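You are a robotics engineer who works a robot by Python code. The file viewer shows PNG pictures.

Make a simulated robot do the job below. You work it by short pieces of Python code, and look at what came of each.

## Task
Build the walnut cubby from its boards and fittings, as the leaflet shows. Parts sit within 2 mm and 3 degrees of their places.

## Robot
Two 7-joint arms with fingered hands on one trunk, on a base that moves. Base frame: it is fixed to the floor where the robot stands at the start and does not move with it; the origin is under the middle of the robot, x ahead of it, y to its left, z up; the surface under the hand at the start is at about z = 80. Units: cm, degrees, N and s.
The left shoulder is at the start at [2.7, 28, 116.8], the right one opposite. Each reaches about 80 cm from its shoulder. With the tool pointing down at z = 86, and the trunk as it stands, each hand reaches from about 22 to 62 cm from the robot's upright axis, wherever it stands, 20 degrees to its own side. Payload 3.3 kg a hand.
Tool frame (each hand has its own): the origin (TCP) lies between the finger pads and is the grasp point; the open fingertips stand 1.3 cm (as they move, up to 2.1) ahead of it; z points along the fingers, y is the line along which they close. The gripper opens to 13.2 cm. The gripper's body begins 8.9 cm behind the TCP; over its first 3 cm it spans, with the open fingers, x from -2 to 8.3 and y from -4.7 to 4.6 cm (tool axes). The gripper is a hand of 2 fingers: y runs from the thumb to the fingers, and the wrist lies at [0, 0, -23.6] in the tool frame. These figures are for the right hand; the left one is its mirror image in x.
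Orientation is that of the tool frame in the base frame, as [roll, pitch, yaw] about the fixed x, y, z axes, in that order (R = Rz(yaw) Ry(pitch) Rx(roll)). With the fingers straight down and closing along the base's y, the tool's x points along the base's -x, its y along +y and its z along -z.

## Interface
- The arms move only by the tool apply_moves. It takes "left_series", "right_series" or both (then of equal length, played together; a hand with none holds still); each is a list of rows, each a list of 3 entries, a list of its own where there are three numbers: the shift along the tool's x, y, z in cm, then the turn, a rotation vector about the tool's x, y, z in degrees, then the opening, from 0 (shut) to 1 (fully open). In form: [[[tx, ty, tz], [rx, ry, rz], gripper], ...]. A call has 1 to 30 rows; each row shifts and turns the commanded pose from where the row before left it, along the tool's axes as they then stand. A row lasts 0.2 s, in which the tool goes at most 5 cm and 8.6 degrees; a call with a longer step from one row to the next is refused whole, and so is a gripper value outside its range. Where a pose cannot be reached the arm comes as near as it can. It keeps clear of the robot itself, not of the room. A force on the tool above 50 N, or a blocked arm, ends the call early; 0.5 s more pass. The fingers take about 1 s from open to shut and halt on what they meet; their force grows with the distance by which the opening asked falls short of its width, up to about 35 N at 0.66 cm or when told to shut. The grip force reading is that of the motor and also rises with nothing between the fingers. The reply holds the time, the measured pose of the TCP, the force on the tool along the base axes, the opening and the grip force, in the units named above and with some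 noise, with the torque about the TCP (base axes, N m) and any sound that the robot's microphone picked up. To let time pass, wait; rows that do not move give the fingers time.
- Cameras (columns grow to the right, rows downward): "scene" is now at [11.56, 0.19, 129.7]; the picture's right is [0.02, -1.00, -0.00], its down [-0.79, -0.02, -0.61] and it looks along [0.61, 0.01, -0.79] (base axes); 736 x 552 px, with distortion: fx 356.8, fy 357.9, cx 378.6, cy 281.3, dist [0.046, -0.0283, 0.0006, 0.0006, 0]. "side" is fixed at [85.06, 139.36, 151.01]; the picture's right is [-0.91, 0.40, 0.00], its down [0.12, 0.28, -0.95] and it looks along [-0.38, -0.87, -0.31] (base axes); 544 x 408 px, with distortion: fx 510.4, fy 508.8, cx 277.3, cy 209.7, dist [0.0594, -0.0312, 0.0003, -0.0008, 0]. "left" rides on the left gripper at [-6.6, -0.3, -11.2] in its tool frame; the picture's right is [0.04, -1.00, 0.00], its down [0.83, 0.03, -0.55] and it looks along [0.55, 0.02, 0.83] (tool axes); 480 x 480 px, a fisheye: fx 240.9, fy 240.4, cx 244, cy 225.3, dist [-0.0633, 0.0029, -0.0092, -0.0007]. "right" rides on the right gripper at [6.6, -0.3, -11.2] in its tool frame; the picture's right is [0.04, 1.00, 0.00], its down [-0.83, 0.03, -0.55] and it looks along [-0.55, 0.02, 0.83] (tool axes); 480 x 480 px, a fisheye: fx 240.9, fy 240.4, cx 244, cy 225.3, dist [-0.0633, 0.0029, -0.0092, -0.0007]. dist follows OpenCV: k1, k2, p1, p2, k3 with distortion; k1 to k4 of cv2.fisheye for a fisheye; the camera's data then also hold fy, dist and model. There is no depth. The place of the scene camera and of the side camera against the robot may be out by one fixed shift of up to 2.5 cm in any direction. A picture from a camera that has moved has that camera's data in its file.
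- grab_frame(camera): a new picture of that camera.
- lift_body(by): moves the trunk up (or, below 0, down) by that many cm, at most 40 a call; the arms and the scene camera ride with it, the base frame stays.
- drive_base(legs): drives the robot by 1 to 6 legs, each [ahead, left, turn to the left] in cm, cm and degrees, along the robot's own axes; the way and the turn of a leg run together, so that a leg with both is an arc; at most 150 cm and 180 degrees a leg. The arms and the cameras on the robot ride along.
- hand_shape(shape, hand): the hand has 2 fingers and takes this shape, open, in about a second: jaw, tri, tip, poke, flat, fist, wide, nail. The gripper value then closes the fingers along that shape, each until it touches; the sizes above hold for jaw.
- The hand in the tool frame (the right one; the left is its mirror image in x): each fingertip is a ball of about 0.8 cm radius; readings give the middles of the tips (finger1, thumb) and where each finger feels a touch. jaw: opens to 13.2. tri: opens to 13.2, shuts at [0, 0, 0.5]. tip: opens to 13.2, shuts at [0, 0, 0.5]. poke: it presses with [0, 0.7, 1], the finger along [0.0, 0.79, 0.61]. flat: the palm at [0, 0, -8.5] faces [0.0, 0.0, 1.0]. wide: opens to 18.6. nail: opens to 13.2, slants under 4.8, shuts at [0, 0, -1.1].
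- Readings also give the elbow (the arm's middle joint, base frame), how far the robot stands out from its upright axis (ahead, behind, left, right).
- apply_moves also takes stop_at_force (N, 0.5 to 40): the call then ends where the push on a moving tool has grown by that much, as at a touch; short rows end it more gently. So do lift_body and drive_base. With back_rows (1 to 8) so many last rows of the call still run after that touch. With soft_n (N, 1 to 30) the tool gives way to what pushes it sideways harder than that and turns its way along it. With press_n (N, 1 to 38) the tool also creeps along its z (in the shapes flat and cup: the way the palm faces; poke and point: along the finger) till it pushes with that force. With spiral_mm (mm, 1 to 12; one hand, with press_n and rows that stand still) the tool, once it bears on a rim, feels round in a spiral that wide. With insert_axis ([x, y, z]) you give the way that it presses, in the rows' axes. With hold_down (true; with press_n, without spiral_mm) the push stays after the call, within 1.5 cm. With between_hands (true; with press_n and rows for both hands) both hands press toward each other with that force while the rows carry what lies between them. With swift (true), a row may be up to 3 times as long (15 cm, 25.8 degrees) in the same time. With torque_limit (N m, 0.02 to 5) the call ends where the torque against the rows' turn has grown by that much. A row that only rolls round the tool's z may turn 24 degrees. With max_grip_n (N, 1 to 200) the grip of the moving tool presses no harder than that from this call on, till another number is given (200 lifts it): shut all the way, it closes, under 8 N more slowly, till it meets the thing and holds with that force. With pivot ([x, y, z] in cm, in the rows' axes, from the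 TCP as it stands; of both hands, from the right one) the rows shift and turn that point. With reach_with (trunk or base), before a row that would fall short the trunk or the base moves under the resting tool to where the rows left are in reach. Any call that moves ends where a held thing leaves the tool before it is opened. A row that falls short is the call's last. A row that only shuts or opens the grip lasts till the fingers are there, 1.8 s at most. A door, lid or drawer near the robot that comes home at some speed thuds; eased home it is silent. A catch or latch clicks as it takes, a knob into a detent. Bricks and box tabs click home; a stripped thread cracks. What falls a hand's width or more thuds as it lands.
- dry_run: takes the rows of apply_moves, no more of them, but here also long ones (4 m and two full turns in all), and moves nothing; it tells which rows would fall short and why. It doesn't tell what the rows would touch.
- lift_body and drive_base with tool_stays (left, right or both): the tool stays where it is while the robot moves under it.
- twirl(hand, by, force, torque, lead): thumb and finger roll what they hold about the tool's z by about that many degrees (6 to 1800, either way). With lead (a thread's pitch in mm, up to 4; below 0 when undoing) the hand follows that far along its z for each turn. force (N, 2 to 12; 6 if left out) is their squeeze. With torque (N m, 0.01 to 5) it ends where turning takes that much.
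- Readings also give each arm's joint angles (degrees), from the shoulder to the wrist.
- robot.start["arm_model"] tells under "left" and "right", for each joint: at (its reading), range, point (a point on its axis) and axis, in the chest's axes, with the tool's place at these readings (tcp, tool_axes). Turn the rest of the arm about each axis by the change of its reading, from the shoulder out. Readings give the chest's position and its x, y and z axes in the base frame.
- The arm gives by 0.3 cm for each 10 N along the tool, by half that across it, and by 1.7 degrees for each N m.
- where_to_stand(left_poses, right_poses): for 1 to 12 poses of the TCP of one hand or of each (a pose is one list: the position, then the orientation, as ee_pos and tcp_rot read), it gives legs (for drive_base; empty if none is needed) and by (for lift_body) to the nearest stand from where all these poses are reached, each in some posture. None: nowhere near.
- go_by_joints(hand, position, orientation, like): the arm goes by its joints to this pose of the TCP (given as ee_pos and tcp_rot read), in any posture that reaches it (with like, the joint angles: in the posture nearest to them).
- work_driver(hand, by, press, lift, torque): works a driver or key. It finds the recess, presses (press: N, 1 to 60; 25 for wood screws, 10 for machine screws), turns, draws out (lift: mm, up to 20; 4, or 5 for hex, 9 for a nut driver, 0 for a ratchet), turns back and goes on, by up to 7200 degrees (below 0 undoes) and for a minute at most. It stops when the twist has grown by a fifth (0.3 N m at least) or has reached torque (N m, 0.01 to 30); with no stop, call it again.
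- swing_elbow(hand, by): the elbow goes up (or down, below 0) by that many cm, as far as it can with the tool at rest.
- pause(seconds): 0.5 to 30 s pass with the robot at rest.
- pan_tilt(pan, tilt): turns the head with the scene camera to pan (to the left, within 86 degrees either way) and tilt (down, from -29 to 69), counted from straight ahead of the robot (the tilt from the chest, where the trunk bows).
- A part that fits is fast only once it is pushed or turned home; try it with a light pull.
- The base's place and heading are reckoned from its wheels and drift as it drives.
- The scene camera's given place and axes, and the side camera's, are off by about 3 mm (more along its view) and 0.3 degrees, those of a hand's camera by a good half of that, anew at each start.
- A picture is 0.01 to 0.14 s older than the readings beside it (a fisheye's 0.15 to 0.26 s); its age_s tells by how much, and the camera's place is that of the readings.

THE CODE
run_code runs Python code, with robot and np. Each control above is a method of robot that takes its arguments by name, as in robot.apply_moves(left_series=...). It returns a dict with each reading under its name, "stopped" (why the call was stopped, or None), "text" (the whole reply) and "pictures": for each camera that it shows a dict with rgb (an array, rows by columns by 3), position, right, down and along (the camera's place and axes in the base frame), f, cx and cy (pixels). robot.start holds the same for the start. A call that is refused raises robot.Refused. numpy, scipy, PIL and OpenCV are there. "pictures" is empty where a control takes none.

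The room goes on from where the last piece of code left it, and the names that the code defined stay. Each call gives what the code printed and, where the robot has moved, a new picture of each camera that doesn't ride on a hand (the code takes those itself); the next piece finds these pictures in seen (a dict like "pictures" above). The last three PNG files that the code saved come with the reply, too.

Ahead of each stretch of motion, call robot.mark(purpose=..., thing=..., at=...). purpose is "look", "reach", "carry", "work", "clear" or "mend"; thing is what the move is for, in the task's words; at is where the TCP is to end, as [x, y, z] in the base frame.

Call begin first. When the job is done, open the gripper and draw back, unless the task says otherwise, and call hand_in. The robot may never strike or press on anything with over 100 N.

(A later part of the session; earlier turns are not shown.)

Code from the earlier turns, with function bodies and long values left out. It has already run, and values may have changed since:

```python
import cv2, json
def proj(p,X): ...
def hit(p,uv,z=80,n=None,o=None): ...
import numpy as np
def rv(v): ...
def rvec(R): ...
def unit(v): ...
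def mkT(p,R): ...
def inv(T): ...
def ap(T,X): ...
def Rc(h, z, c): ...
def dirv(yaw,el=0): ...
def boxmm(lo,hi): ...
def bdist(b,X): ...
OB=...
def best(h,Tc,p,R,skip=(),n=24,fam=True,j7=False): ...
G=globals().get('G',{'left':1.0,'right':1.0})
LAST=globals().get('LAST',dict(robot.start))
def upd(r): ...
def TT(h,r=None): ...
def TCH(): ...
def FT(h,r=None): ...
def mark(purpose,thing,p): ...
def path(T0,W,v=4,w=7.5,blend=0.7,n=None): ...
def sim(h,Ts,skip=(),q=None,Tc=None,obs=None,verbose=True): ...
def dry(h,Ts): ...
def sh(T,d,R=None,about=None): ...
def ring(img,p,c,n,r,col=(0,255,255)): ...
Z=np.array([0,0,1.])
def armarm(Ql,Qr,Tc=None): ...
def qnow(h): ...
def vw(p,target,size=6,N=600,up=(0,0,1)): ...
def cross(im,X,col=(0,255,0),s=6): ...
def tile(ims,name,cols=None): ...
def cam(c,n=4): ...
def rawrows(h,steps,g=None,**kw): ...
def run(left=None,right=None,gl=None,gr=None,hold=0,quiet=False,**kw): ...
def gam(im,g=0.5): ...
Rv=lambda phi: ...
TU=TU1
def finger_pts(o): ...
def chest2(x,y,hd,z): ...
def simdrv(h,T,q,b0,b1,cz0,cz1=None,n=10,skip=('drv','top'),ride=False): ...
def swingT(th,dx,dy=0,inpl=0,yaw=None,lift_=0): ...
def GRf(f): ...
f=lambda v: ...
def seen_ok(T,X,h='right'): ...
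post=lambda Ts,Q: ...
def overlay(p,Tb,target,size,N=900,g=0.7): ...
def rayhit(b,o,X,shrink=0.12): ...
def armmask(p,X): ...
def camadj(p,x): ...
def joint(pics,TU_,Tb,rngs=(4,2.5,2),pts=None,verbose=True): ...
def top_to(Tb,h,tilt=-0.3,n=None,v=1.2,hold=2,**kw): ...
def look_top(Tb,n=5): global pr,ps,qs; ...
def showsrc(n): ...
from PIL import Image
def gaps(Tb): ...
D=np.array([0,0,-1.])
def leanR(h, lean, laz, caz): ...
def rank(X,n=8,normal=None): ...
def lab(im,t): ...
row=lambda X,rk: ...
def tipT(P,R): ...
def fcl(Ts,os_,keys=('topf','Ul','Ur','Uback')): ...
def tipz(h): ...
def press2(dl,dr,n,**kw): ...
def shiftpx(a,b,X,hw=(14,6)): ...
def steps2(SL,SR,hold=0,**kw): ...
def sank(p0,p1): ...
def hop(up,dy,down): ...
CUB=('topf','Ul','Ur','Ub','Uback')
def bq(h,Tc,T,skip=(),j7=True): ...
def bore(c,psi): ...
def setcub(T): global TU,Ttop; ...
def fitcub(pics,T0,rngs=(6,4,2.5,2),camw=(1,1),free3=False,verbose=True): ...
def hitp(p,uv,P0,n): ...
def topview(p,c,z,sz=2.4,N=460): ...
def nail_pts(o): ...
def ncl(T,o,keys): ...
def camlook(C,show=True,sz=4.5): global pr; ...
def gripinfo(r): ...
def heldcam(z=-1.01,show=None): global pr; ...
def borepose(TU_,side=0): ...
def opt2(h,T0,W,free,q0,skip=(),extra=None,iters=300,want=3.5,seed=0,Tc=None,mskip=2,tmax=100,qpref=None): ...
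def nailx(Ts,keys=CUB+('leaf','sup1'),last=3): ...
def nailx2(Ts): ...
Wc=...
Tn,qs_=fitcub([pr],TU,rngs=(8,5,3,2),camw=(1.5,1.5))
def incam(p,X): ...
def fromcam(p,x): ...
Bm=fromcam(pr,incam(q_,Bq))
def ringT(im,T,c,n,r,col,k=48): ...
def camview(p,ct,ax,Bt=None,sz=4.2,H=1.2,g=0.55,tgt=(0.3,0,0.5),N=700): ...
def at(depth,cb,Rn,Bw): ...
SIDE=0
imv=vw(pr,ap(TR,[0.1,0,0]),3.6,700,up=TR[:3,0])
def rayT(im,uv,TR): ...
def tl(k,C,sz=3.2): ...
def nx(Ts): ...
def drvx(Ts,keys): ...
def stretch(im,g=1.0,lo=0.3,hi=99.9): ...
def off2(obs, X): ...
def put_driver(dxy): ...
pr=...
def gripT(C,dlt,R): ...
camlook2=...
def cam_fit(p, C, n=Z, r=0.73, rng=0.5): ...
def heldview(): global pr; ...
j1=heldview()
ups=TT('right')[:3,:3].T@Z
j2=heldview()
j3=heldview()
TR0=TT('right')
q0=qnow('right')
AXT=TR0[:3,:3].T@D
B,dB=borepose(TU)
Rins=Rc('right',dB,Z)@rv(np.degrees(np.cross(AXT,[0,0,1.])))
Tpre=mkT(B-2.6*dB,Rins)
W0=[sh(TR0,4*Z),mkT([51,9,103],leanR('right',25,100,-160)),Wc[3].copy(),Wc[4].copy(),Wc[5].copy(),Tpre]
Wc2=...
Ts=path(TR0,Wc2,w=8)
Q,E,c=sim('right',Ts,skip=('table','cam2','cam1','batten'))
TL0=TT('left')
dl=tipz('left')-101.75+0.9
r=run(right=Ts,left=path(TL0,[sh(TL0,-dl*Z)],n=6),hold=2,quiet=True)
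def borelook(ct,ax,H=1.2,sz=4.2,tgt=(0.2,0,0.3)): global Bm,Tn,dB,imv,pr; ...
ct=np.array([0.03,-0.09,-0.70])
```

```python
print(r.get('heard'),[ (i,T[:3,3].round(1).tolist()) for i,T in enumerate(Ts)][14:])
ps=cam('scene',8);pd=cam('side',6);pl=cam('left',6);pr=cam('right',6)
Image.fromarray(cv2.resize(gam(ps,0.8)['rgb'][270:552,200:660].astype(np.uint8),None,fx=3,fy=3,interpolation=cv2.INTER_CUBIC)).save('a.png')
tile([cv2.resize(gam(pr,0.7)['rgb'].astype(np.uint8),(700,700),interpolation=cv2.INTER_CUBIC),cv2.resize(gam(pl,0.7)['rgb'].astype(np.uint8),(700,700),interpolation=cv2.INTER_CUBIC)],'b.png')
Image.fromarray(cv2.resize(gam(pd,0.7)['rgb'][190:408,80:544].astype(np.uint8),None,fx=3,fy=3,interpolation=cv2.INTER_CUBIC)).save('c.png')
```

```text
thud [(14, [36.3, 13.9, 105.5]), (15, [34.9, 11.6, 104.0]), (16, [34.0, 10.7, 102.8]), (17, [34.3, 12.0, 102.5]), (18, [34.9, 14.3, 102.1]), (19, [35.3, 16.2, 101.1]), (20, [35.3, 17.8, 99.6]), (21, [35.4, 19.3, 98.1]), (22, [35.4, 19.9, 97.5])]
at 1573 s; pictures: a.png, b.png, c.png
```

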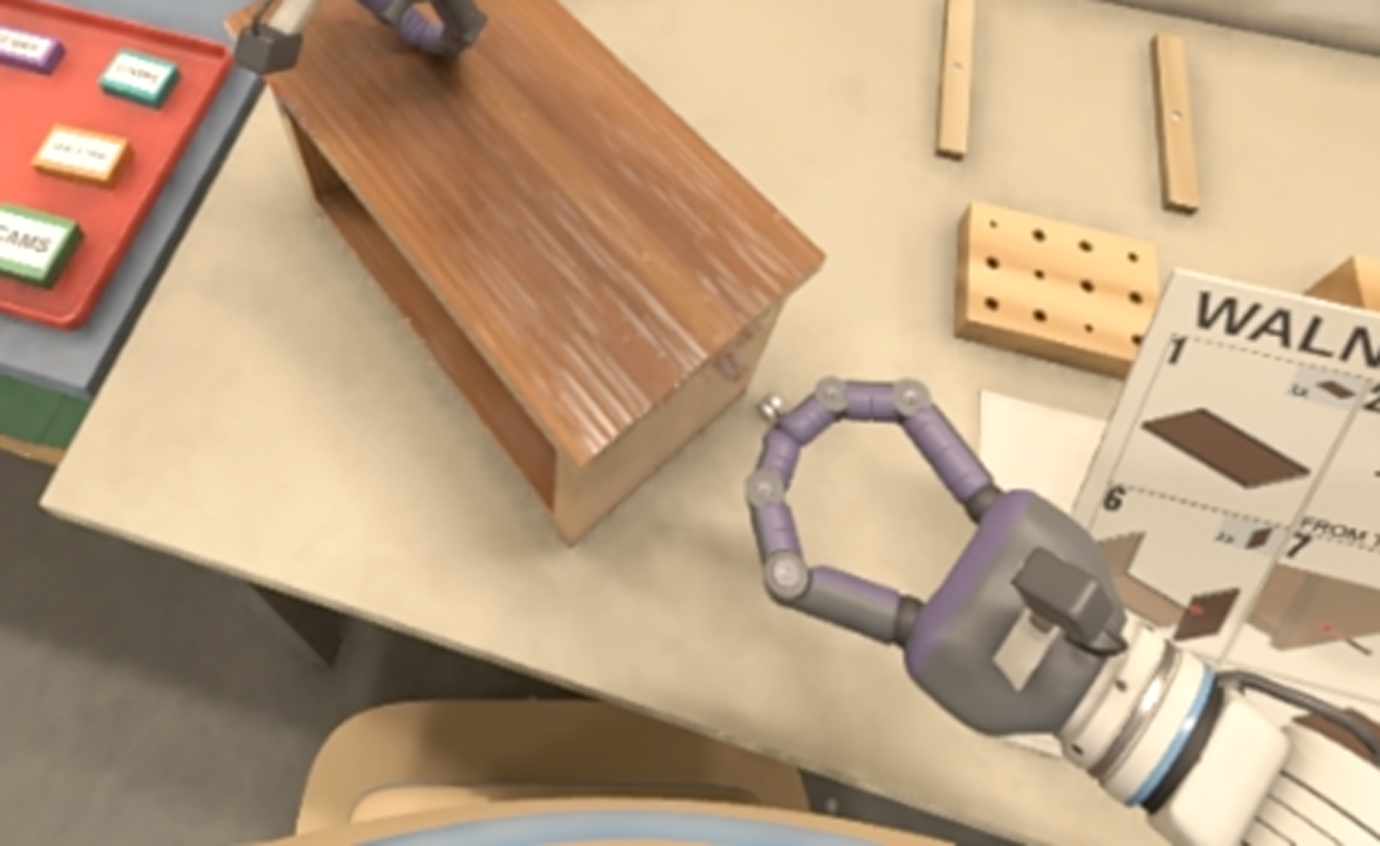

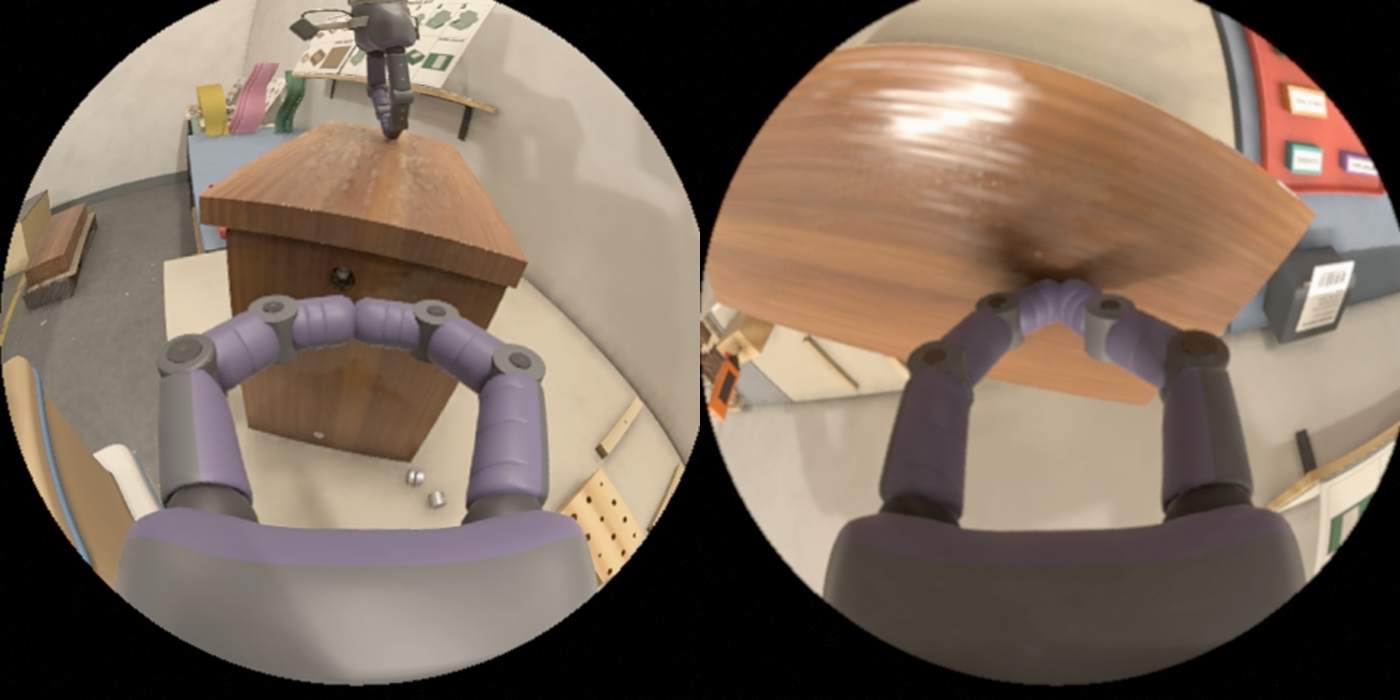

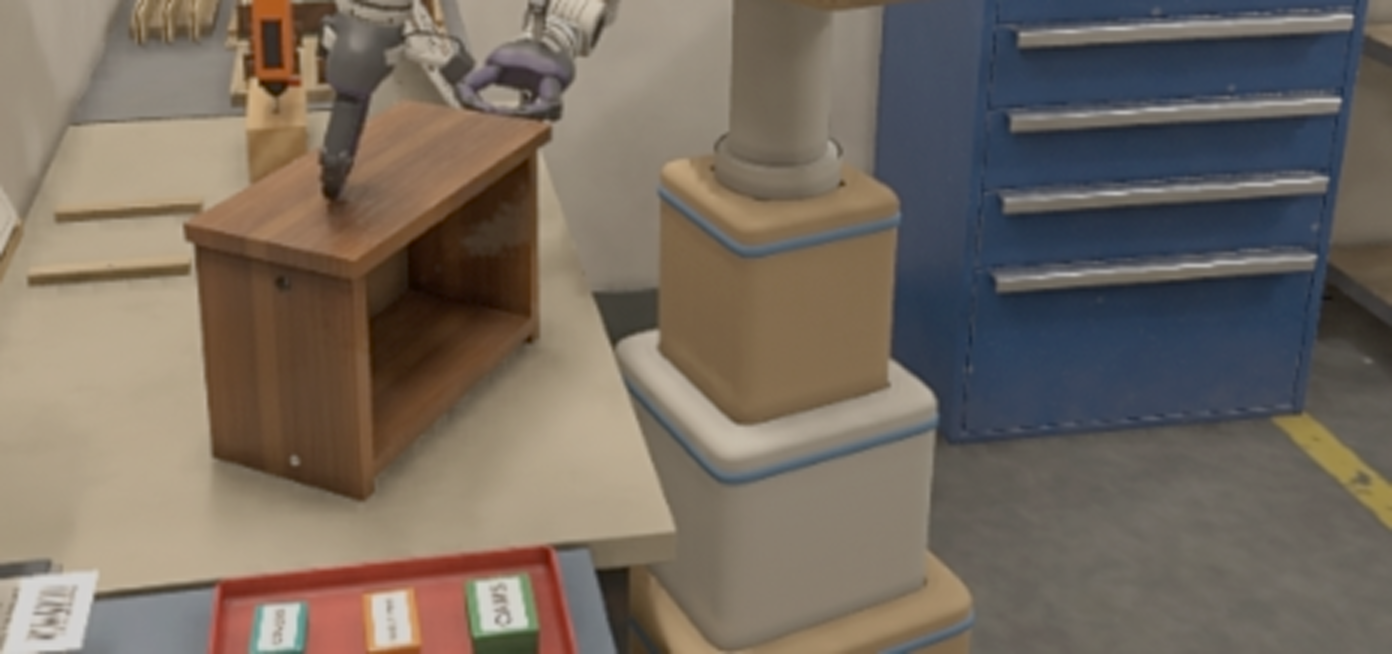

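```python
pr=cam('right',16);ps=cam('scene',16);setcub(Tn)
XA=hit(pr,np.array([415,478.])*480/700,80.73);XB=hit(pr,np.array([437,499.])*480/700,80.73);print(XA.round(2),XB.round(2),ap(inv(TU),XA).round(1),ap(inv(TU),XB).round(1))
M=(XA+XB)/2
a=stretch(vw(pr,M,6,700),0.9);b=stretch(vw(ps,M,7,700,up=(1,0,0)),0.9)
for im in (a,b):
    for X in (XA,XB):
        cv2.line(im['rgb'],tuple(np.round(proj(im,X+[0,0,-0.73])).astype(int)),tuple(np.round(proj(im,X+[1.5,0,-0.73])).astype(int)),(255,0,0),1);cv2.line(im['rgb'],tuple(np.round(proj(im,X+[0,0,-0.73])).astype(int)),tuple(np.round(proj(im,X+[0,1.5,-0.73])).astype(int)),(0,255,0),1)
tile([a,b],'a.png');print(pr['position'].round(1))
```

```text
[42.97 14.83 80.73] [43.53 12.12 80.73] [-3.7 -0.4 -0.5] [-5.6 -2.5 -0.5]
[ 29.1   9.1 107.6]
at 1573 s; pictures: a.png
```

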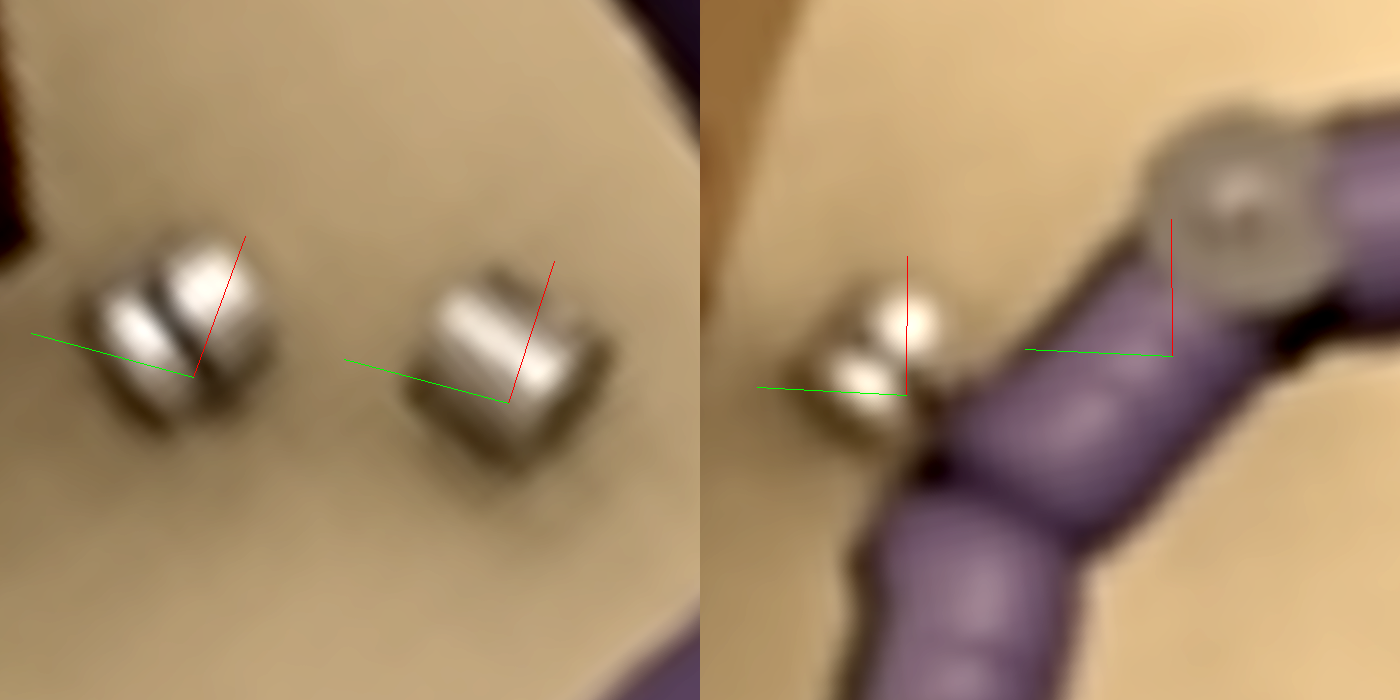

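```python
OB['cam1']=boxmm(XA-0.85,XA+0.85);OB['cam2']=boxmm(XB-0.85,XB+0.85)
Tc=TCH();TU_old=TU.copy()
for s_ in (5,6.5):
    setcub(sh(TU_old,s_*TU_old[:3,0]));B,d=borepose(TU);print(s_,'centre',ap(TU,[13.4,8,0]).round(1),'far front foot',ap(TU,[28.4,15,0]).round(1))
    print('  ins',[(lambda o:(round(float(o[0])),o[2] and o[2][1]))(best('right',Tc,B-k*d,Rc('right',d,Z),skip=CUB,j7=True)) for k in (0,4,13,18)])
    for nm,X,azP in (('A',XA,-36),('B',XB,62)):
        for al in (-10,0,10,20):
            R=leanR('right',abs(al),azP+180 if al>0 else azP,azP);T=mkT(X+0.15*Z-0.5*R[:,2],R)
            s,q,i=best('right',Tc,T[:3,3],R,skip=('table','cam1','cam2'),j7=True,n=40);print('  pick',nm,al,round(float(s)),None if q is None else q.round().astype(int).tolist(),i and (float(i[0]),i[1]),'fingers',fcl([T],2.6,CUB)[0])
setcub(TU_old)
```

```text
5 centre [49.7 37.5 81.2] far front foot [53.2 53.7 81.2]
  ins [(19, 'self'), (23, 'self'), (18, 'self'), (18, 'self')]
  pick A -10 5 [59, 2, -109, 64, -63, -29, -66] (1.2, 'Ur') fingers 0.9
  pick A 0 5 [75, -3, -142, 70, -38, 0, -50] (1.2, 'Ur') fingers 0.9
  pick A 10 6 [64, 9, -114, 60, -51, 0, -77] (1.4, 'Ur') fingers 1.2
  pick A 20 7 [60, 8, -107, 45, -54, 13, -91] (1.9, 'Ur') fingers 1.6
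  pick B -10 1 [77, 9, -146, 84, -23, -13, -152] (0.3, 'leaf') fingers 8.5
  pick B 0 2 [47, 14, -78, 64, -68, -36, 170] (0.6, 'Ur') fingers 8.5
  pick B 10 -4 [51, 1, -77, 39, -74, -35, 164] (-0.9, 'Ur') fingers 7.2
  pick B 20 -13 [50, -14, -43, 5, -50, -64, 119] (-3.2, 'topf') fingers 6.0
6.5 centre [50.6 38.7 81.2] far front foot [54.1 54.9 81.2]
  ins [(19, 'self'), (21, 'self'), (19, 'self'), (18, 'self')]
  pick A -10 11 [59, 2, -109, 64, -63, -29, -66] (2.7, 'Ur') fingers 2.4
  pick A 0 11 [71, 1, -131, 68, -45, -4, -58] (2.7, 'Ur') fingers 2.4
  pick A 10 11 [64, 9, -114, 60, -51, 0, -77] (2.8, 'Ur') fingers 2.6
  pick A 20 12 [60, 8, -107, 45, -54, 13, -91] (3.1, 'Ur') fingers 2.9
  pick B -10 1 [77, 9, -146, 84, -23, -13, -152] (0.3, 'leaf') fingers 10.0
  pick B 0 8 [74, 4, -138, 73, -39, -3, -153] (1.9, 'Ur') fingers 10.0
  pick B 10 0 [51, 1, -77, 39, -74, -35, 164] (-0.1, 'Ur') fingers 8.7
  pick B 20 -12 [50, -14, -43, 5, -50, -64, 119] (-2.9, 'topf') fingers 7.5
at 1573 s; pictures: none, as the robot has not moved
```

```python
TR0=TT('right');TL0=TT('left');d=TU[:3,0]
Rp=Rc('right',unit(d-0.14*Z),Z);Tc0=mkT(ap(TU,[-1.6,7.4,15.3])+0.3*d,Rp)   # nail tips just touching
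TsR=path(TR0,[sh(Tc0,-1.0*d)],n=4);TsP=path(sh(Tc0,-1.0*d),[sh(Tc0,7.0*d)],v=0.6);_=sim('right',TsR+TsP,skip=CUB)
mark('mend','cubby',(Tc0[:3,3]+7*d))
r=run(right=TsR,left=path(TL0,[sh(TL0,2.0*Z)],n=4),gr=0.0,max_grip_n=200,quiet=True);print(tipz('left'),r['stopped'])
if tipz('left')>102.4:
    r=run(right=path(TT('right'),[sh(Tc0,7.0*d)],v=0.6),stop_at_force=12,quiet=True);gripinfo(r)
pr=cam('right',6);ps=cam('scene',6)
Tn,_=fitcub([pr],sh(TU,7*d),rngs=(12,8,5,3,2),camw=(1.5,1.5));setcub(Tn)
```

```text
sim right n 19 err 0.0@17 clear 3.4 self@18 margin 34 j4@0 qend [ -0.  20. -60.  91.  21.   4. 105.]
103.62752463162813 None
p [42.44 26.98 96.52] F [-2.8 -4.4  1.4] None touch None tips [[-0.05, 0.42, -1.21], [0.04, -0.66, -1.16]] open 0.0 gf 34.7
n 211 mad 0.04 centre [50.72 39.17] yaw 53.39 d [-0.18  0.04  0.62] cams [[0.0, -0.0, -0.08, 0.2, -0.09, 0.0]]
at 1579 s; pictures: scene, side
```

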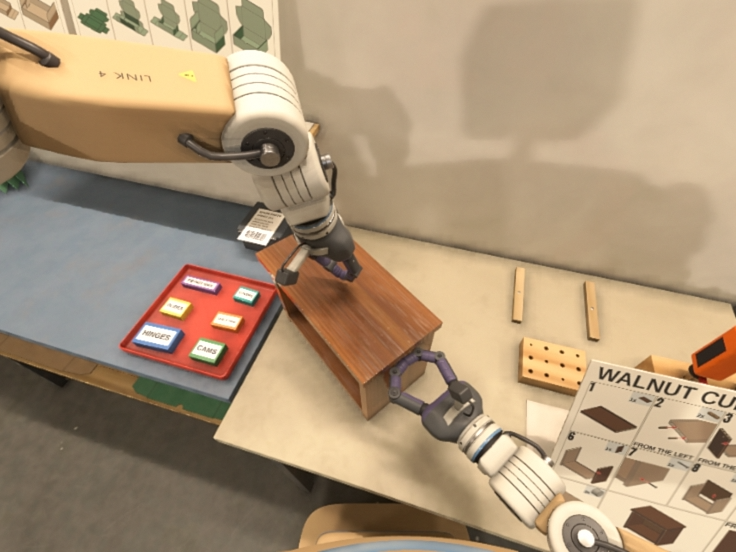

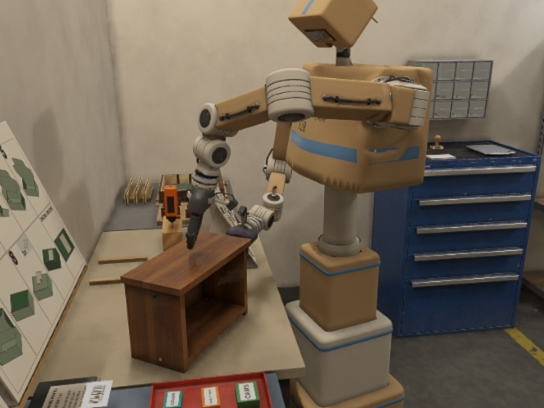

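```python
def jawx(Ts,keys=CUB+('leaf','sup1'),o=2.6,first=0,last=0):
    P,rr=finger_pts(o);X=np.stack([ap(T,P) for T in Ts]);e=np.min([(bdist(OB[k],X)-rr).min(1) for k in keys],0)
    e[:first]+=3
    if last: e[-last:]+=2.5
    return e
BJ=np.array([0,0,0.45]);TR0=TT('right');q0=qnow('right')
azP=-36;RA_=leanR('right',25,azP+180,azP+180);PA=np.array([XA[0],XA[1],80.85])+0.2*dirv(azP,0)
TA=mkT(PA-RA_@BJ,RA_);TAh=sh(TA,2.2*Z)
Tb1=sh(TR0,-3.5*TU[:3,0])
W0=[Tb1,mkT([37,19,100],leanR('right',55,75,110)),mkT([38,17,96],leanR('right',30,110,135)),sh(TAh,5*Z),TAh]
SK=('table','cam1','cam2','batten')
WA=opt2('right',TR0,W0,[1,2,3],q0,skip=SK,extra=lambda Ts:jawx(Ts,first=3),iters=600,want=3.3,tmax=100,seed=2)
for T in WA: print(T[:3,3].round(1),T[:3,2].round(2),T[:3,0].round(2))
Ts=path(TR0,WA,w=8.3);Q,E,c=sim('right',Ts,skip=SK);print(c.round(1),jawx(Ts).round(1))
for azS in (-36,-15,5):
    RS=leanR('right',47,azS,azS+180);TS=mkT(np.array([51,12,81.0])-RS@BJ,RS)
    Ts2=path(TA,[sh(TA,2.5*Z),sh(TS,2.0*Z),TS]);print(azS,end=' ');Q2,E2,c2=sim('right',Ts2,q=Q[-1],skip=SK);print(c2.round(1),jawx(Ts2,o=1).round(1))
```

```text
J 2.3 L 17 clear 3.0 leaf@11 extra 3.0 margin 13 err 0.0 [ 58.   8. -92.  35. -66.  12.  75.]
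J 1.8 L 15 clear 3.3 leaf@8 extra 3.1 margin 15 err 0.0 [ 58.   8. -92.  35. -67.  11.  74.]
[40.4 24.2 96.5] [ 0.61  0.78 -0.14] [0.08 0.11 0.99]
[34.1 12.4 99.4] [ 0.    0.77 -0.63] [-0.32  0.6   0.73]
[34.8 19.2 97.2] [-0.14  0.64 -0.75] [-0.46  0.63  0.62]
[43.4 16.3 91.9] [-0.22  0.34 -0.91] [-0.64  0.65  0.4 ]
[43.3 14.6 83.5] [-0.34  0.25 -0.91] [-0.73  0.53  0.42]
sim right n 16 err 0.0@15 clear 3.0 leaf@11 margin 15 j5@12 qend [ 58.   8. -92.  35. -67.  12.  74.]
[3.7 4.3 3.9 4.2 4.  3.6 3.6 3.8 4.4 4.4 3.5 3.  3.3 3.4 3.5 3.8] [-0.2  2.4  4.2  5.5  6.9  6.8  6.1  6.   7.5  7.4  4.9  3.4  3.1  3.2  3.4  3.6]
-36 sim right n 13 err 0.0@12 clear 0.5 topf@10 margin 2 j2@12 qend [  43.  -21. -109.   15.  -46.  -58.   87.]
[3.8 3.8 3.7 3.6 3.6 3.3 2.8 2.2 1.5 0.8 0.5 0.5 0.9] [3.7 3.6 3.6 3.5 3.5 3.5 3.5 3.5 3.6 3.4 3.3 3.2 3.2]
-15 sim right n 13 err 0.0@0 clear 3.4 Ur@6 margin 17 j5@1 qend [  50.   -2. -119.   57.  -46.  -67.   90.]
[3.8 3.7 3.7 3.6 3.5 3.4 3.4 3.4 3.5 3.5 3.6 3.7 3.8] [3.7 3.6 3.5 3.4 3.4 3.3 3.3 3.3 3.3 3.4 3.5 3.6 3.6]
5 sim right n 14 err 0.0@0 clear 2.2 leaf@13 margin 11 j3@13 qend [  57.    8. -136.   75.  -14.  -67.   65.]
[3.8 3.6 3.3 3.2 3.2 3.4 3.7 3.3 2.8 2.5 2.3 2.4 2.3 2.2] [3.7 3.6 3.5 3.5 3.4 3.5 3.5 3.6 3.8 4.  4.2 4.4 4.6 4.7]
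at 1579 s; pictures: none, as the robot has not moved
```

```python
mark('mend','cam',TAh[:3,3])
r=run(right=path(TR0,[Tb1],n=3),quiet=True)
r=upd(robot.hand_shape(shape='jaw',hand='right'));G['right']=1.0
Ts=path(TT('right'),WA[1:],w=8.0);Q,E,c=sim('right',Ts,skip=SK)
os_=np.maximum(13.2-2.6*np.arange(len(Ts)),2.6);print(np.array([jawx([T],o=o)[0] for T,o in zip(Ts,os_)]).round(1))
r=run(right=Ts,gr=0.19,hold=2)
pr=cam('right',10);ps=cam('scene',8)
a=stretch(vw(pr,XA,6,700,up=pr['TR'][:3,0]),0.8);b=stretch(vw(ps,XA,9,700,up=(1,0,0)),0.9)
for im in (a,b): cross(im,XA,(255,0,255))
tile([a,b],'a.png')
```

```text
sim right n 16 err 0.0@15 clear 2.5 Ur@12 margin 16 j5@12 qend [ 58.   8. -93.  37. -66.  12.  76.]
[2.4 3.4 4.3 5.9 7.2 6.4 5.9 6.3 8.5 6.7 4.5 3.3 3.1 3.2 3.5 3.6]
t 1585.3 stopped: None chest z 137.57 {'left_mean force': [-0.01, -0.03, -0.1], 'right_mean force': [-0.02, -0.11, -0.05]}
  right p [43.25 14.4  83.46] z [-0.342, 0.243, -0.908] y [0.584, 0.812, -0.003] F [ 0.7  0.  -0.6] M [-0.03  0.03 -0.02] open 2.51 gf 0.1 tips [[0.02, 2.01, 0.47], [0.0, -2.12, 0.45]] q [58, 10, -91, 41, -67, 9, 77]
at 1585 s; pictures: scene, side, a.png
```

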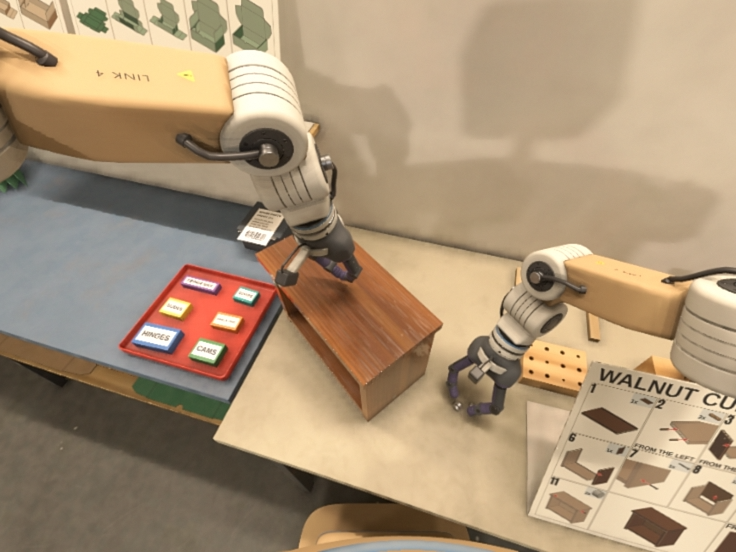

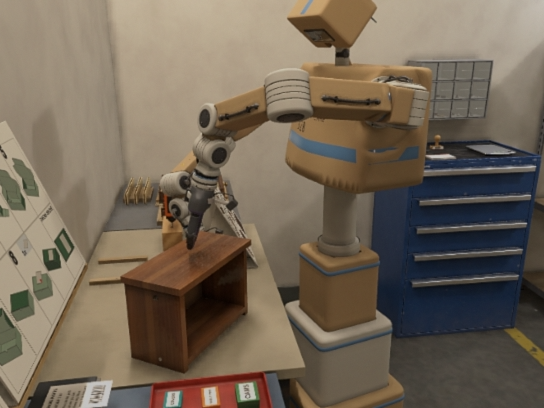

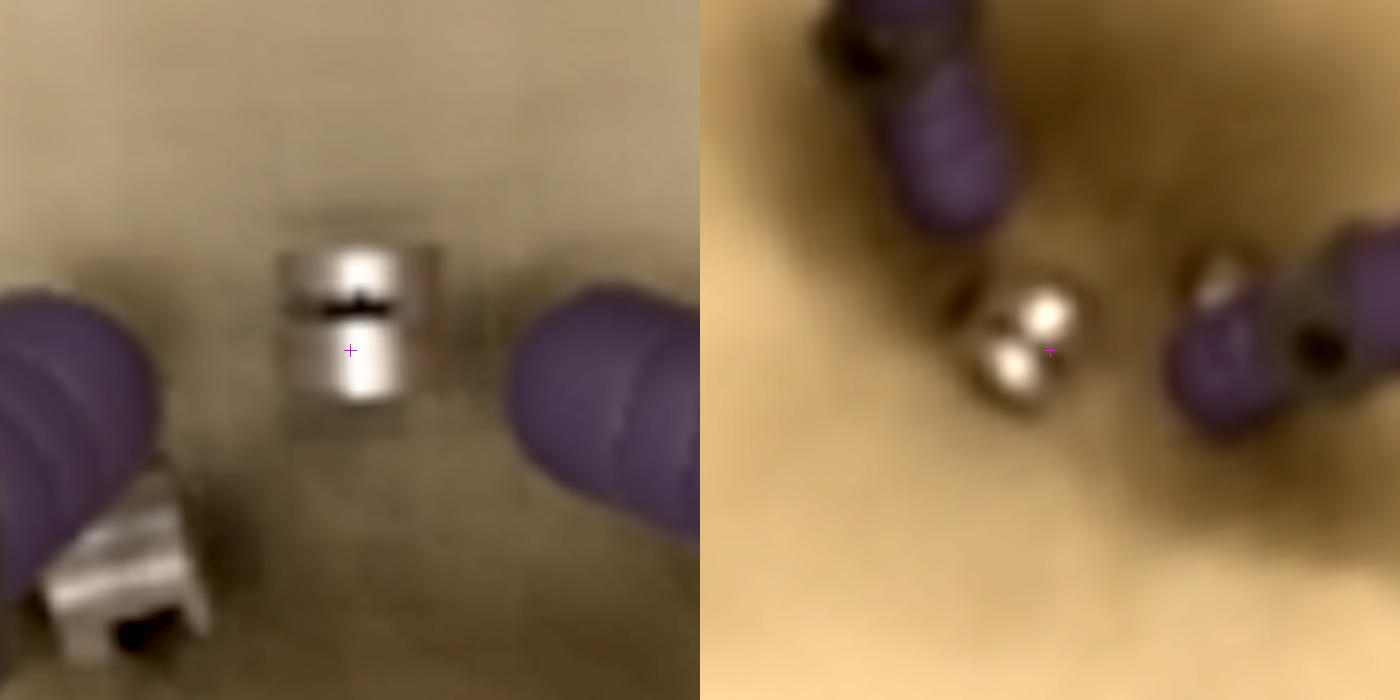

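```python
a0=vw(pr,XA,6,700,up=pr['TR'][:3,0])
e_top=hit(a0,np.array([360,400.]),81.47);e_bot=hit(a0,np.array([360,247.]),81.47);print('length',np.linalg.norm(e_top-e_bot).round(2),e_top.round(2))
bq1=hit(a0,np.array([48,598.]),81.4);bq2=hit(a0,np.array([195,563.]),81.4);print('B ends',bq1.round(2),bq2.round(2),np.linalg.norm(bq1-bq2).round(2))
aA=unit(e_bot-e_top);PA=e_top+0.42*aA;PA[2]=80.86
TR0=TT('right');BJ=np.array([0,-0.07,0.45]);TA=mkT(PA-TR0[:3,:3]@BJ,TR0[:3,:3])
r=run(right=path(TR0,[sh(TA,0.5*Z)],n=4)+[sh(TA,0.3*Z),sh(TA,0.15*Z),TA,sh(TA,-0.06*Z)],stop_at_force=2,quiet=True,hold=1);gripinfo(r)
pr=cam('right',6);a=stretch(vw(pr,PA,5,700,up=pr['TR'][:3,0]),0.8)
for t in LAST['right_fingertips']: cross(a,ap(pr['TR'],t),(0,255,0))
cross(a,PA,(255,0,255));print('tips',[ap(pr['TR'],t).round(2) for t in LAST['right_fingertips']],(ap(pr['TR'],BJ)-PA).round(2));tile([a],'a.png')
```

```text
length 1.25 [43.3  14.66 81.47]
B ends [43.08 11.63 81.4 ] [43.57 12.77 81.4 ] 1.24
p [43.12 15.16 81.43] F [-0.1  0.3  0.4] stopped in row 8 (right hand): the force on the tool changed by as much as was asked; the commanded pose now lies on the row's line, as far along as the tool got touch None tips [[-0.01, 2.08, 0.46], [0.0, -2.12, 0.45]] open 2.62 gf 0.1
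tips [array([44.19, 16.95, 81.01]), array([41.73, 13.55, 81.03])] [-0.04  0.3   0.16]
at 1587 s; pictures: scene, side, a.png
```

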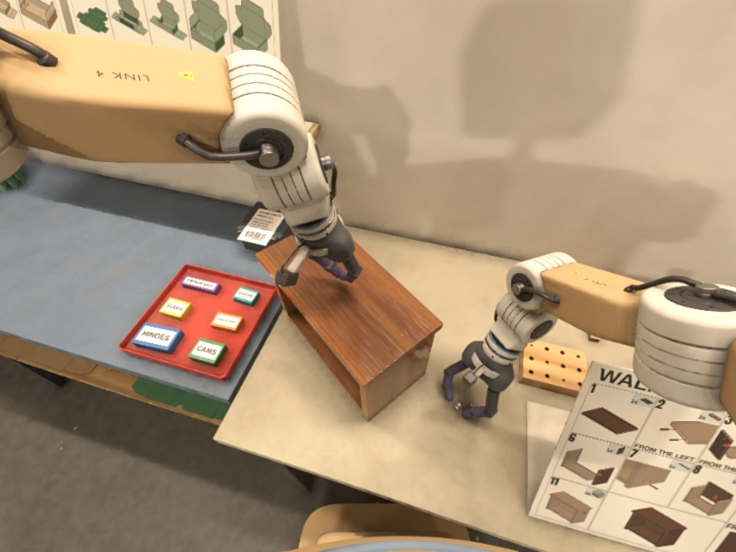

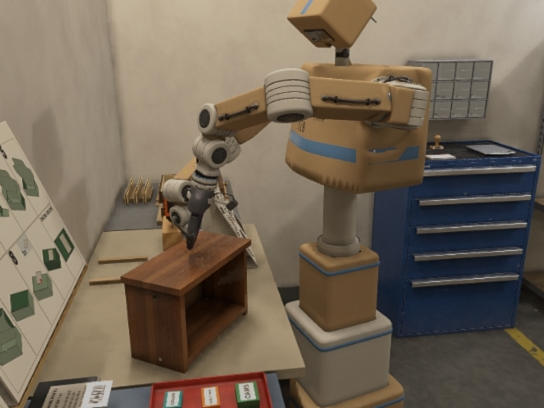

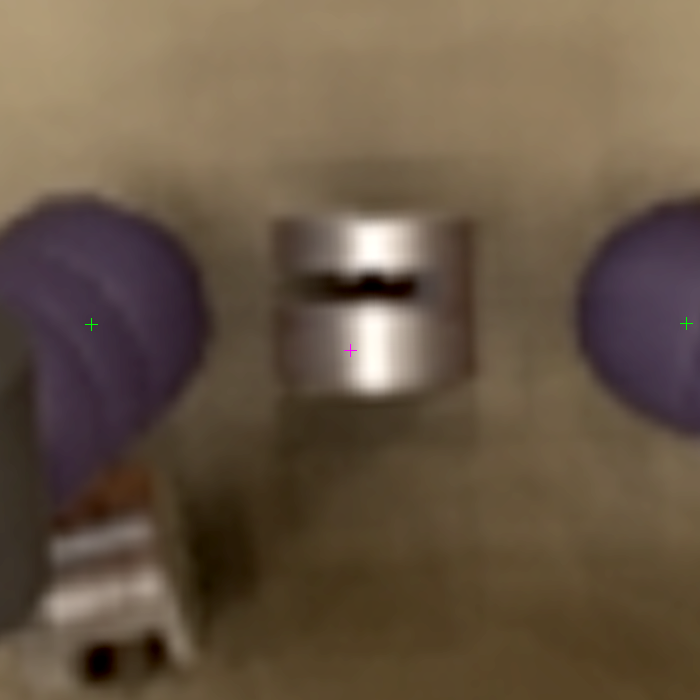

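```python
TR0=TT('right');dn=TR0[:3,:3].T@D
r=rawrows('right',[0.1*dn,0.03*dn]);gripinfo(r)
r=rawrows('right',[[0,0,0]],g=0.0,max_grip_n=3.5);gripinfo(r)
TR0=TT('right');RS=leanR('right',47,-15,165);PS=np.array([51,12,81.35]);TS=mkT(PS-RS@BJ,RS)
Ts=path(TR0,[sh(TR0,1.6*Z),mkT(PS+1.2*Z+[-3.2,1.6,0]-RS@BJ,TR0[:3,:3]@rv(0.65*rvec(TR0[:3,:3].T@RS))),TS],w=8.2);Q,E,c=sim('right',Ts,skip=SK);print(jawx(Ts,keys=('cam2',),o=1).round(1))
if 0.8<LAST['right_opening']<1.4:
    r=run(right=Ts,quiet=True,hold=1);gripinfo(r)
    pr=cam('right',4);ps=cam('scene',4)
    a=stretch(vw(pr,ap(pr['TR'],BJ),5,700,up=pr['TR'][:3,0]),0.8);b=stretch(vw(ps,PS,9,700),0.9)
    for t in LAST['right_fingertips']: cross(a,ap(pr['TR'],t),(0,255,0))
    tile([a,b],'a.png')
```

```text
p [43.13 15.11 81.42] F [-0.3  1.1  2.4] None touch [[-0.54, 2.0, 1.34], [-0.5, -2.4, 1.41]] tips [[-0.01, 2.08, 0.46], [0.0, -2.12, 0.45]] open 2.62 gf 0.1
p [43.32 15.03 81.41] F [-0.7 -1.1  3.1] None touch [None, [-0.5, -1.67, 1.39]] tips [[-0.05, 1.51, 0.61], [0.04, -1.39, 0.53]] open 1.35 gf 0.0
sim right n 11 err 0.0@0 clear 2.6 Ur@6 margin 18 j5@1 qend [  50.   -2. -118.   58.  -48.  -68.   91.]
[-0.1  0.3  0.2  0.1  0.5  1.1  1.6  2.1  2.9  3.4  3.6]
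p [50.47 12.12 81.78] F [-0.3 -0.5 -0.3] None touch [[-0.09, 0.63, 0.68], [-0.05, -0.52, 0.64]] tips [[0.06, 1.25, 0.52], [0.03, -1.22, 0.56]] open 0.93 gf 3.0
at 1591 s; pictures: scene, side, a.png
```

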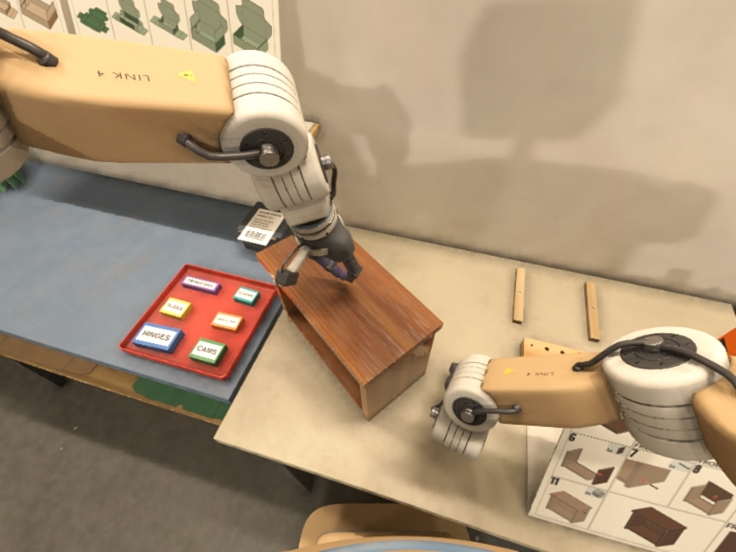

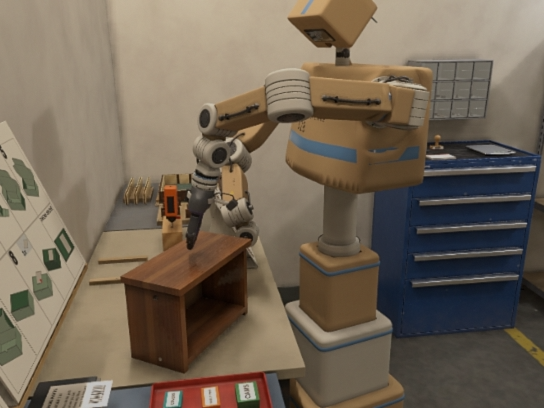

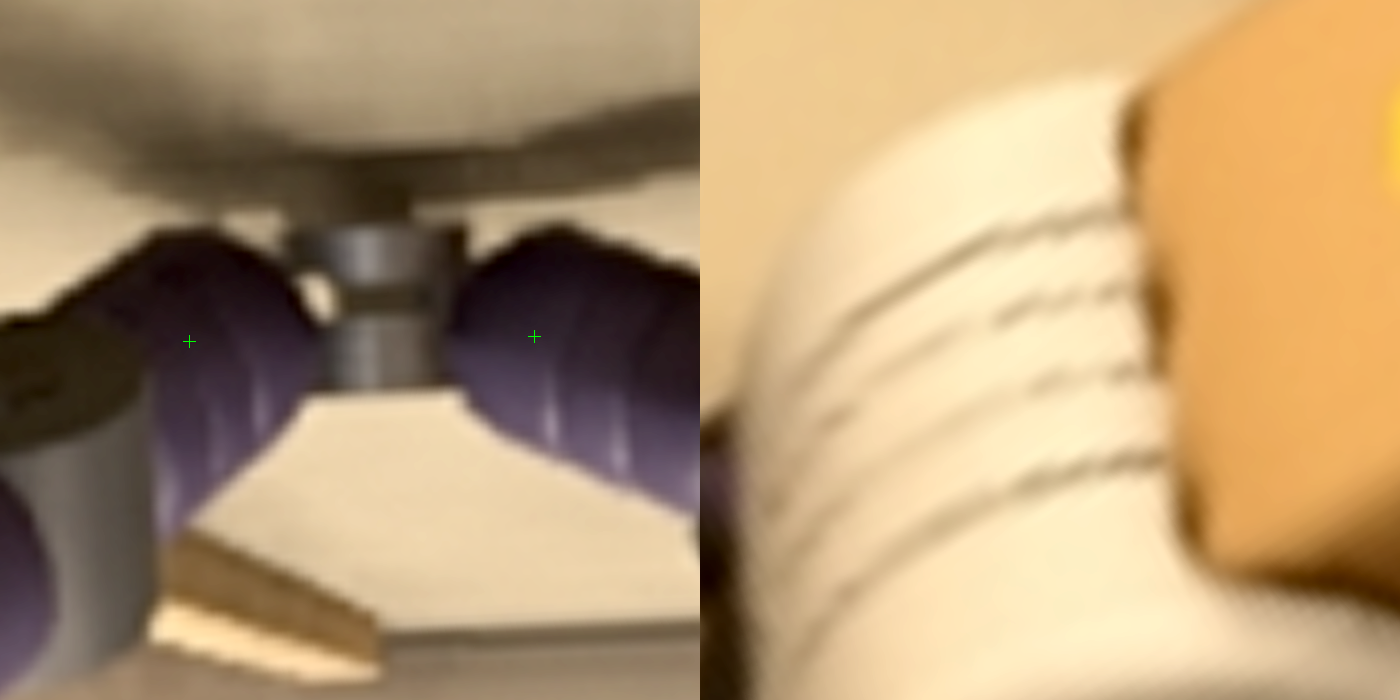

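```python
TR0=TT('right');dn=TR0[:3,:3].T@D
r=rawrows('right',[0.1*dn]*3+[0.06*dn]*3,stop_at_force=1.5);gripinfo(r)
r=rawrows('right',[[0,0,0]],g=0.2);gripinfo(r)
pr=cam('right',6);a=stretch(vw(pr,ap(pr['TR'],BJ),5,700,up=Z),0.7);tile([a],'a.png')
```

```text
p [50.36 12.2  81.44] F [-0.  -0.3  1. ] stopped in row 6 (right hand): the force on the tool changed by as much as was asked; the commanded pose now lies on the row's line, as far along as the tool got touch [[-0.13, 0.7, 0.64], [-0.12, -0.47, 0.57]] tips [[0.06, 1.25, 0.52], [0.0, -1.17, 0.4]] open 0.92 gf 3.0
p [50.5  12.24 81.33] F [ 0.4 -0.3  0.1] None touch [None, [0.5, -2.46, 1.4]] tips [[-0.06, 2.14, 0.48], [0.05, -2.27, 0.54]] open 2.66 gf 0.1
at 1595 s; pictures: scene, side, a.png
```

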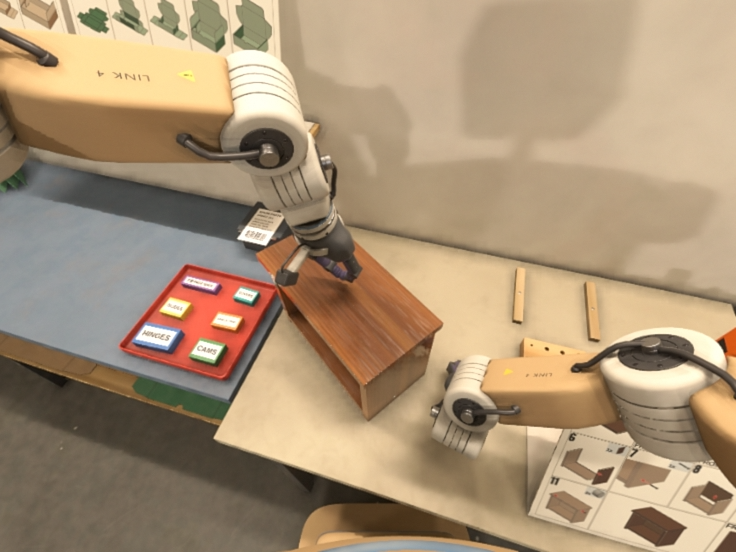

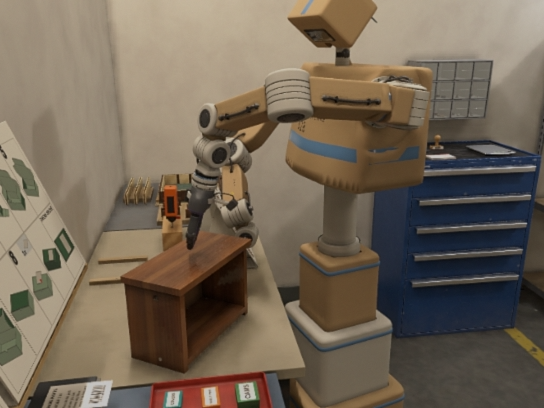

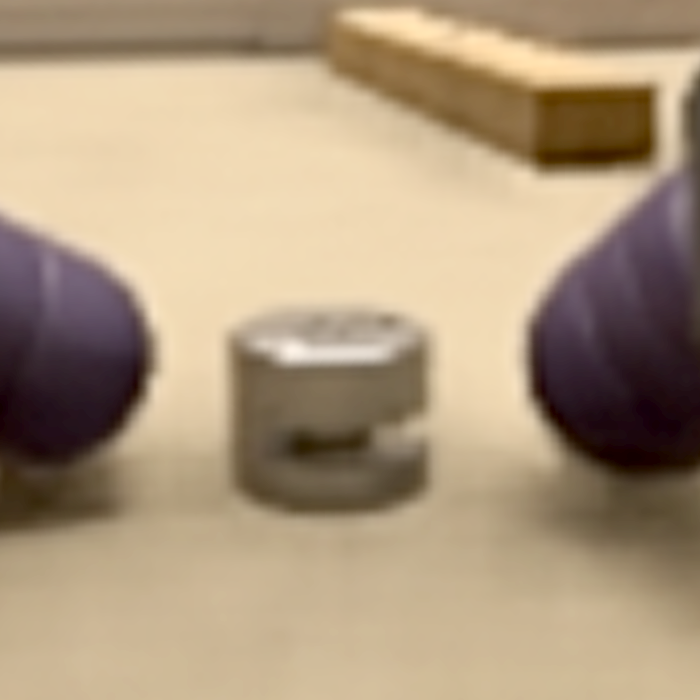

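```python
a0=vw(pr,ap(pr['TR'],BJ),5,700,up=Z);CA=hit(a0,np.array([332,335.]),81.2);print(CA.round(2),ap(pr['TR'],BJ).round(2))
CA=np.array([*(0.5*CA[:2]+0.5*(ap(pr['TR'],BJ)[:2]+0.25*dirv(-15,0)[:2])),81.2])
OB['cam1']=boxmm(CA-[.75,.75,1.2],CA+[.75,.75,0])
TR0=TT('right');Tg=mkT(CA+1.9*Z-Rv(-45)@BJ,Rv(-45))
W=[sh(TR0,2.0*Z),mkT(CA+3.5*Z,leanR('right',15,0,-170)),mkT(CA+3.3*Z,Rv(-110)),Tg]
Ts=path(TR0,W,w=8.4);Q,E,c=sim('right',Ts,skip=SK);print(c.round(1),jawx(Ts,keys=('cam1','cam2','block')+CUB).round(1))
if c.min()>2.2 and E.max()<0.3:
    mark('reach','cam',Tg[:3,3]);r=run(right=Ts,gr=0.19,hold=2)
    BC=BJ;CA=camlook2(CA,sz=5.5) if False else None or CA
    pr=cam('right',8);CA=cam_fit(pr,CA,rng=0.9)
    def camlook2(C,sz=4.5):
        global pr
        pr=cam('right',8);T=pr['TR'];Cn=cam_fit(pr,C);bc=ap(T,BC);e=Cn-bc;h=unit(T[:3,0]*[1,1,0])
        print('cam',Cn.round(2),'cam - tips: toward camera %.2f, along y %.2f, up %.2f'%(e@h,e@T[:3,1],e[2]))
        im=vw(pr,ap(T,BC+[0,0,0.5]),sz,700,up=T[:3,0]);ring(im['rgb'],im,Cn,Z,0.73,(255,0,255))
        for t in LAST['right_fingertips']: cross(im,ap(T,t),(0,255,0))
        tile([gam(im,0.7),topview(pr,Cn,Cn[2],2.4,700)],'a.png');return Cn
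    CA=camlook2(CA,5.5)
```

```text
[50.54 12.28 81.2 ] [50.8  12.08 81.02]
sim right n 22 err 0.0@19 clear 3.4 Ur@0 margin 1 j3@18 qend [  78.    0. -146.   60.  -34.   13.  -48.]
[3.4 3.5 3.6 3.8 4.  4.  3.8 3.8 3.9 4.2 4.6 5.2 5.9 6.  6.  6.  6.  6.  6.  6.  6.  5.9] [0.7 1.4 1.7 1.9 2.2 2.3 2.3 2.3 2.2 2.2 2.2 2.2 2.2 2.2 2.2 2.1 1.9 1.8 1.6 1.5 1.4 1.3]
t 1599.7 stopped: None chest z 137.52 {'left_mean force': [-0.33, 0.11, 0.2], 'right_mean force': [-0.26, 0.21, 0.47]}
  right p [50.85 12.02 83.58] z [-0.001, -0.001, -1.0] y [-0.706, -0.708, 0.002] F [ 0.3 -0.6 -0.7] M [-0.02  0.05  0.  ] open 2.56 gf 0.1 tips [[-0.06, 2.14, 0.48], [-0.05, -2.06, 0.51]] q [73, 6, -126, 56, -49, 4, -63]
cam [50.99 11.95 81.2 ] cam - tips: toward camera 0.14, along y 0.02, up -1.93
at 1600 s; pictures: scene, side, a.png
```

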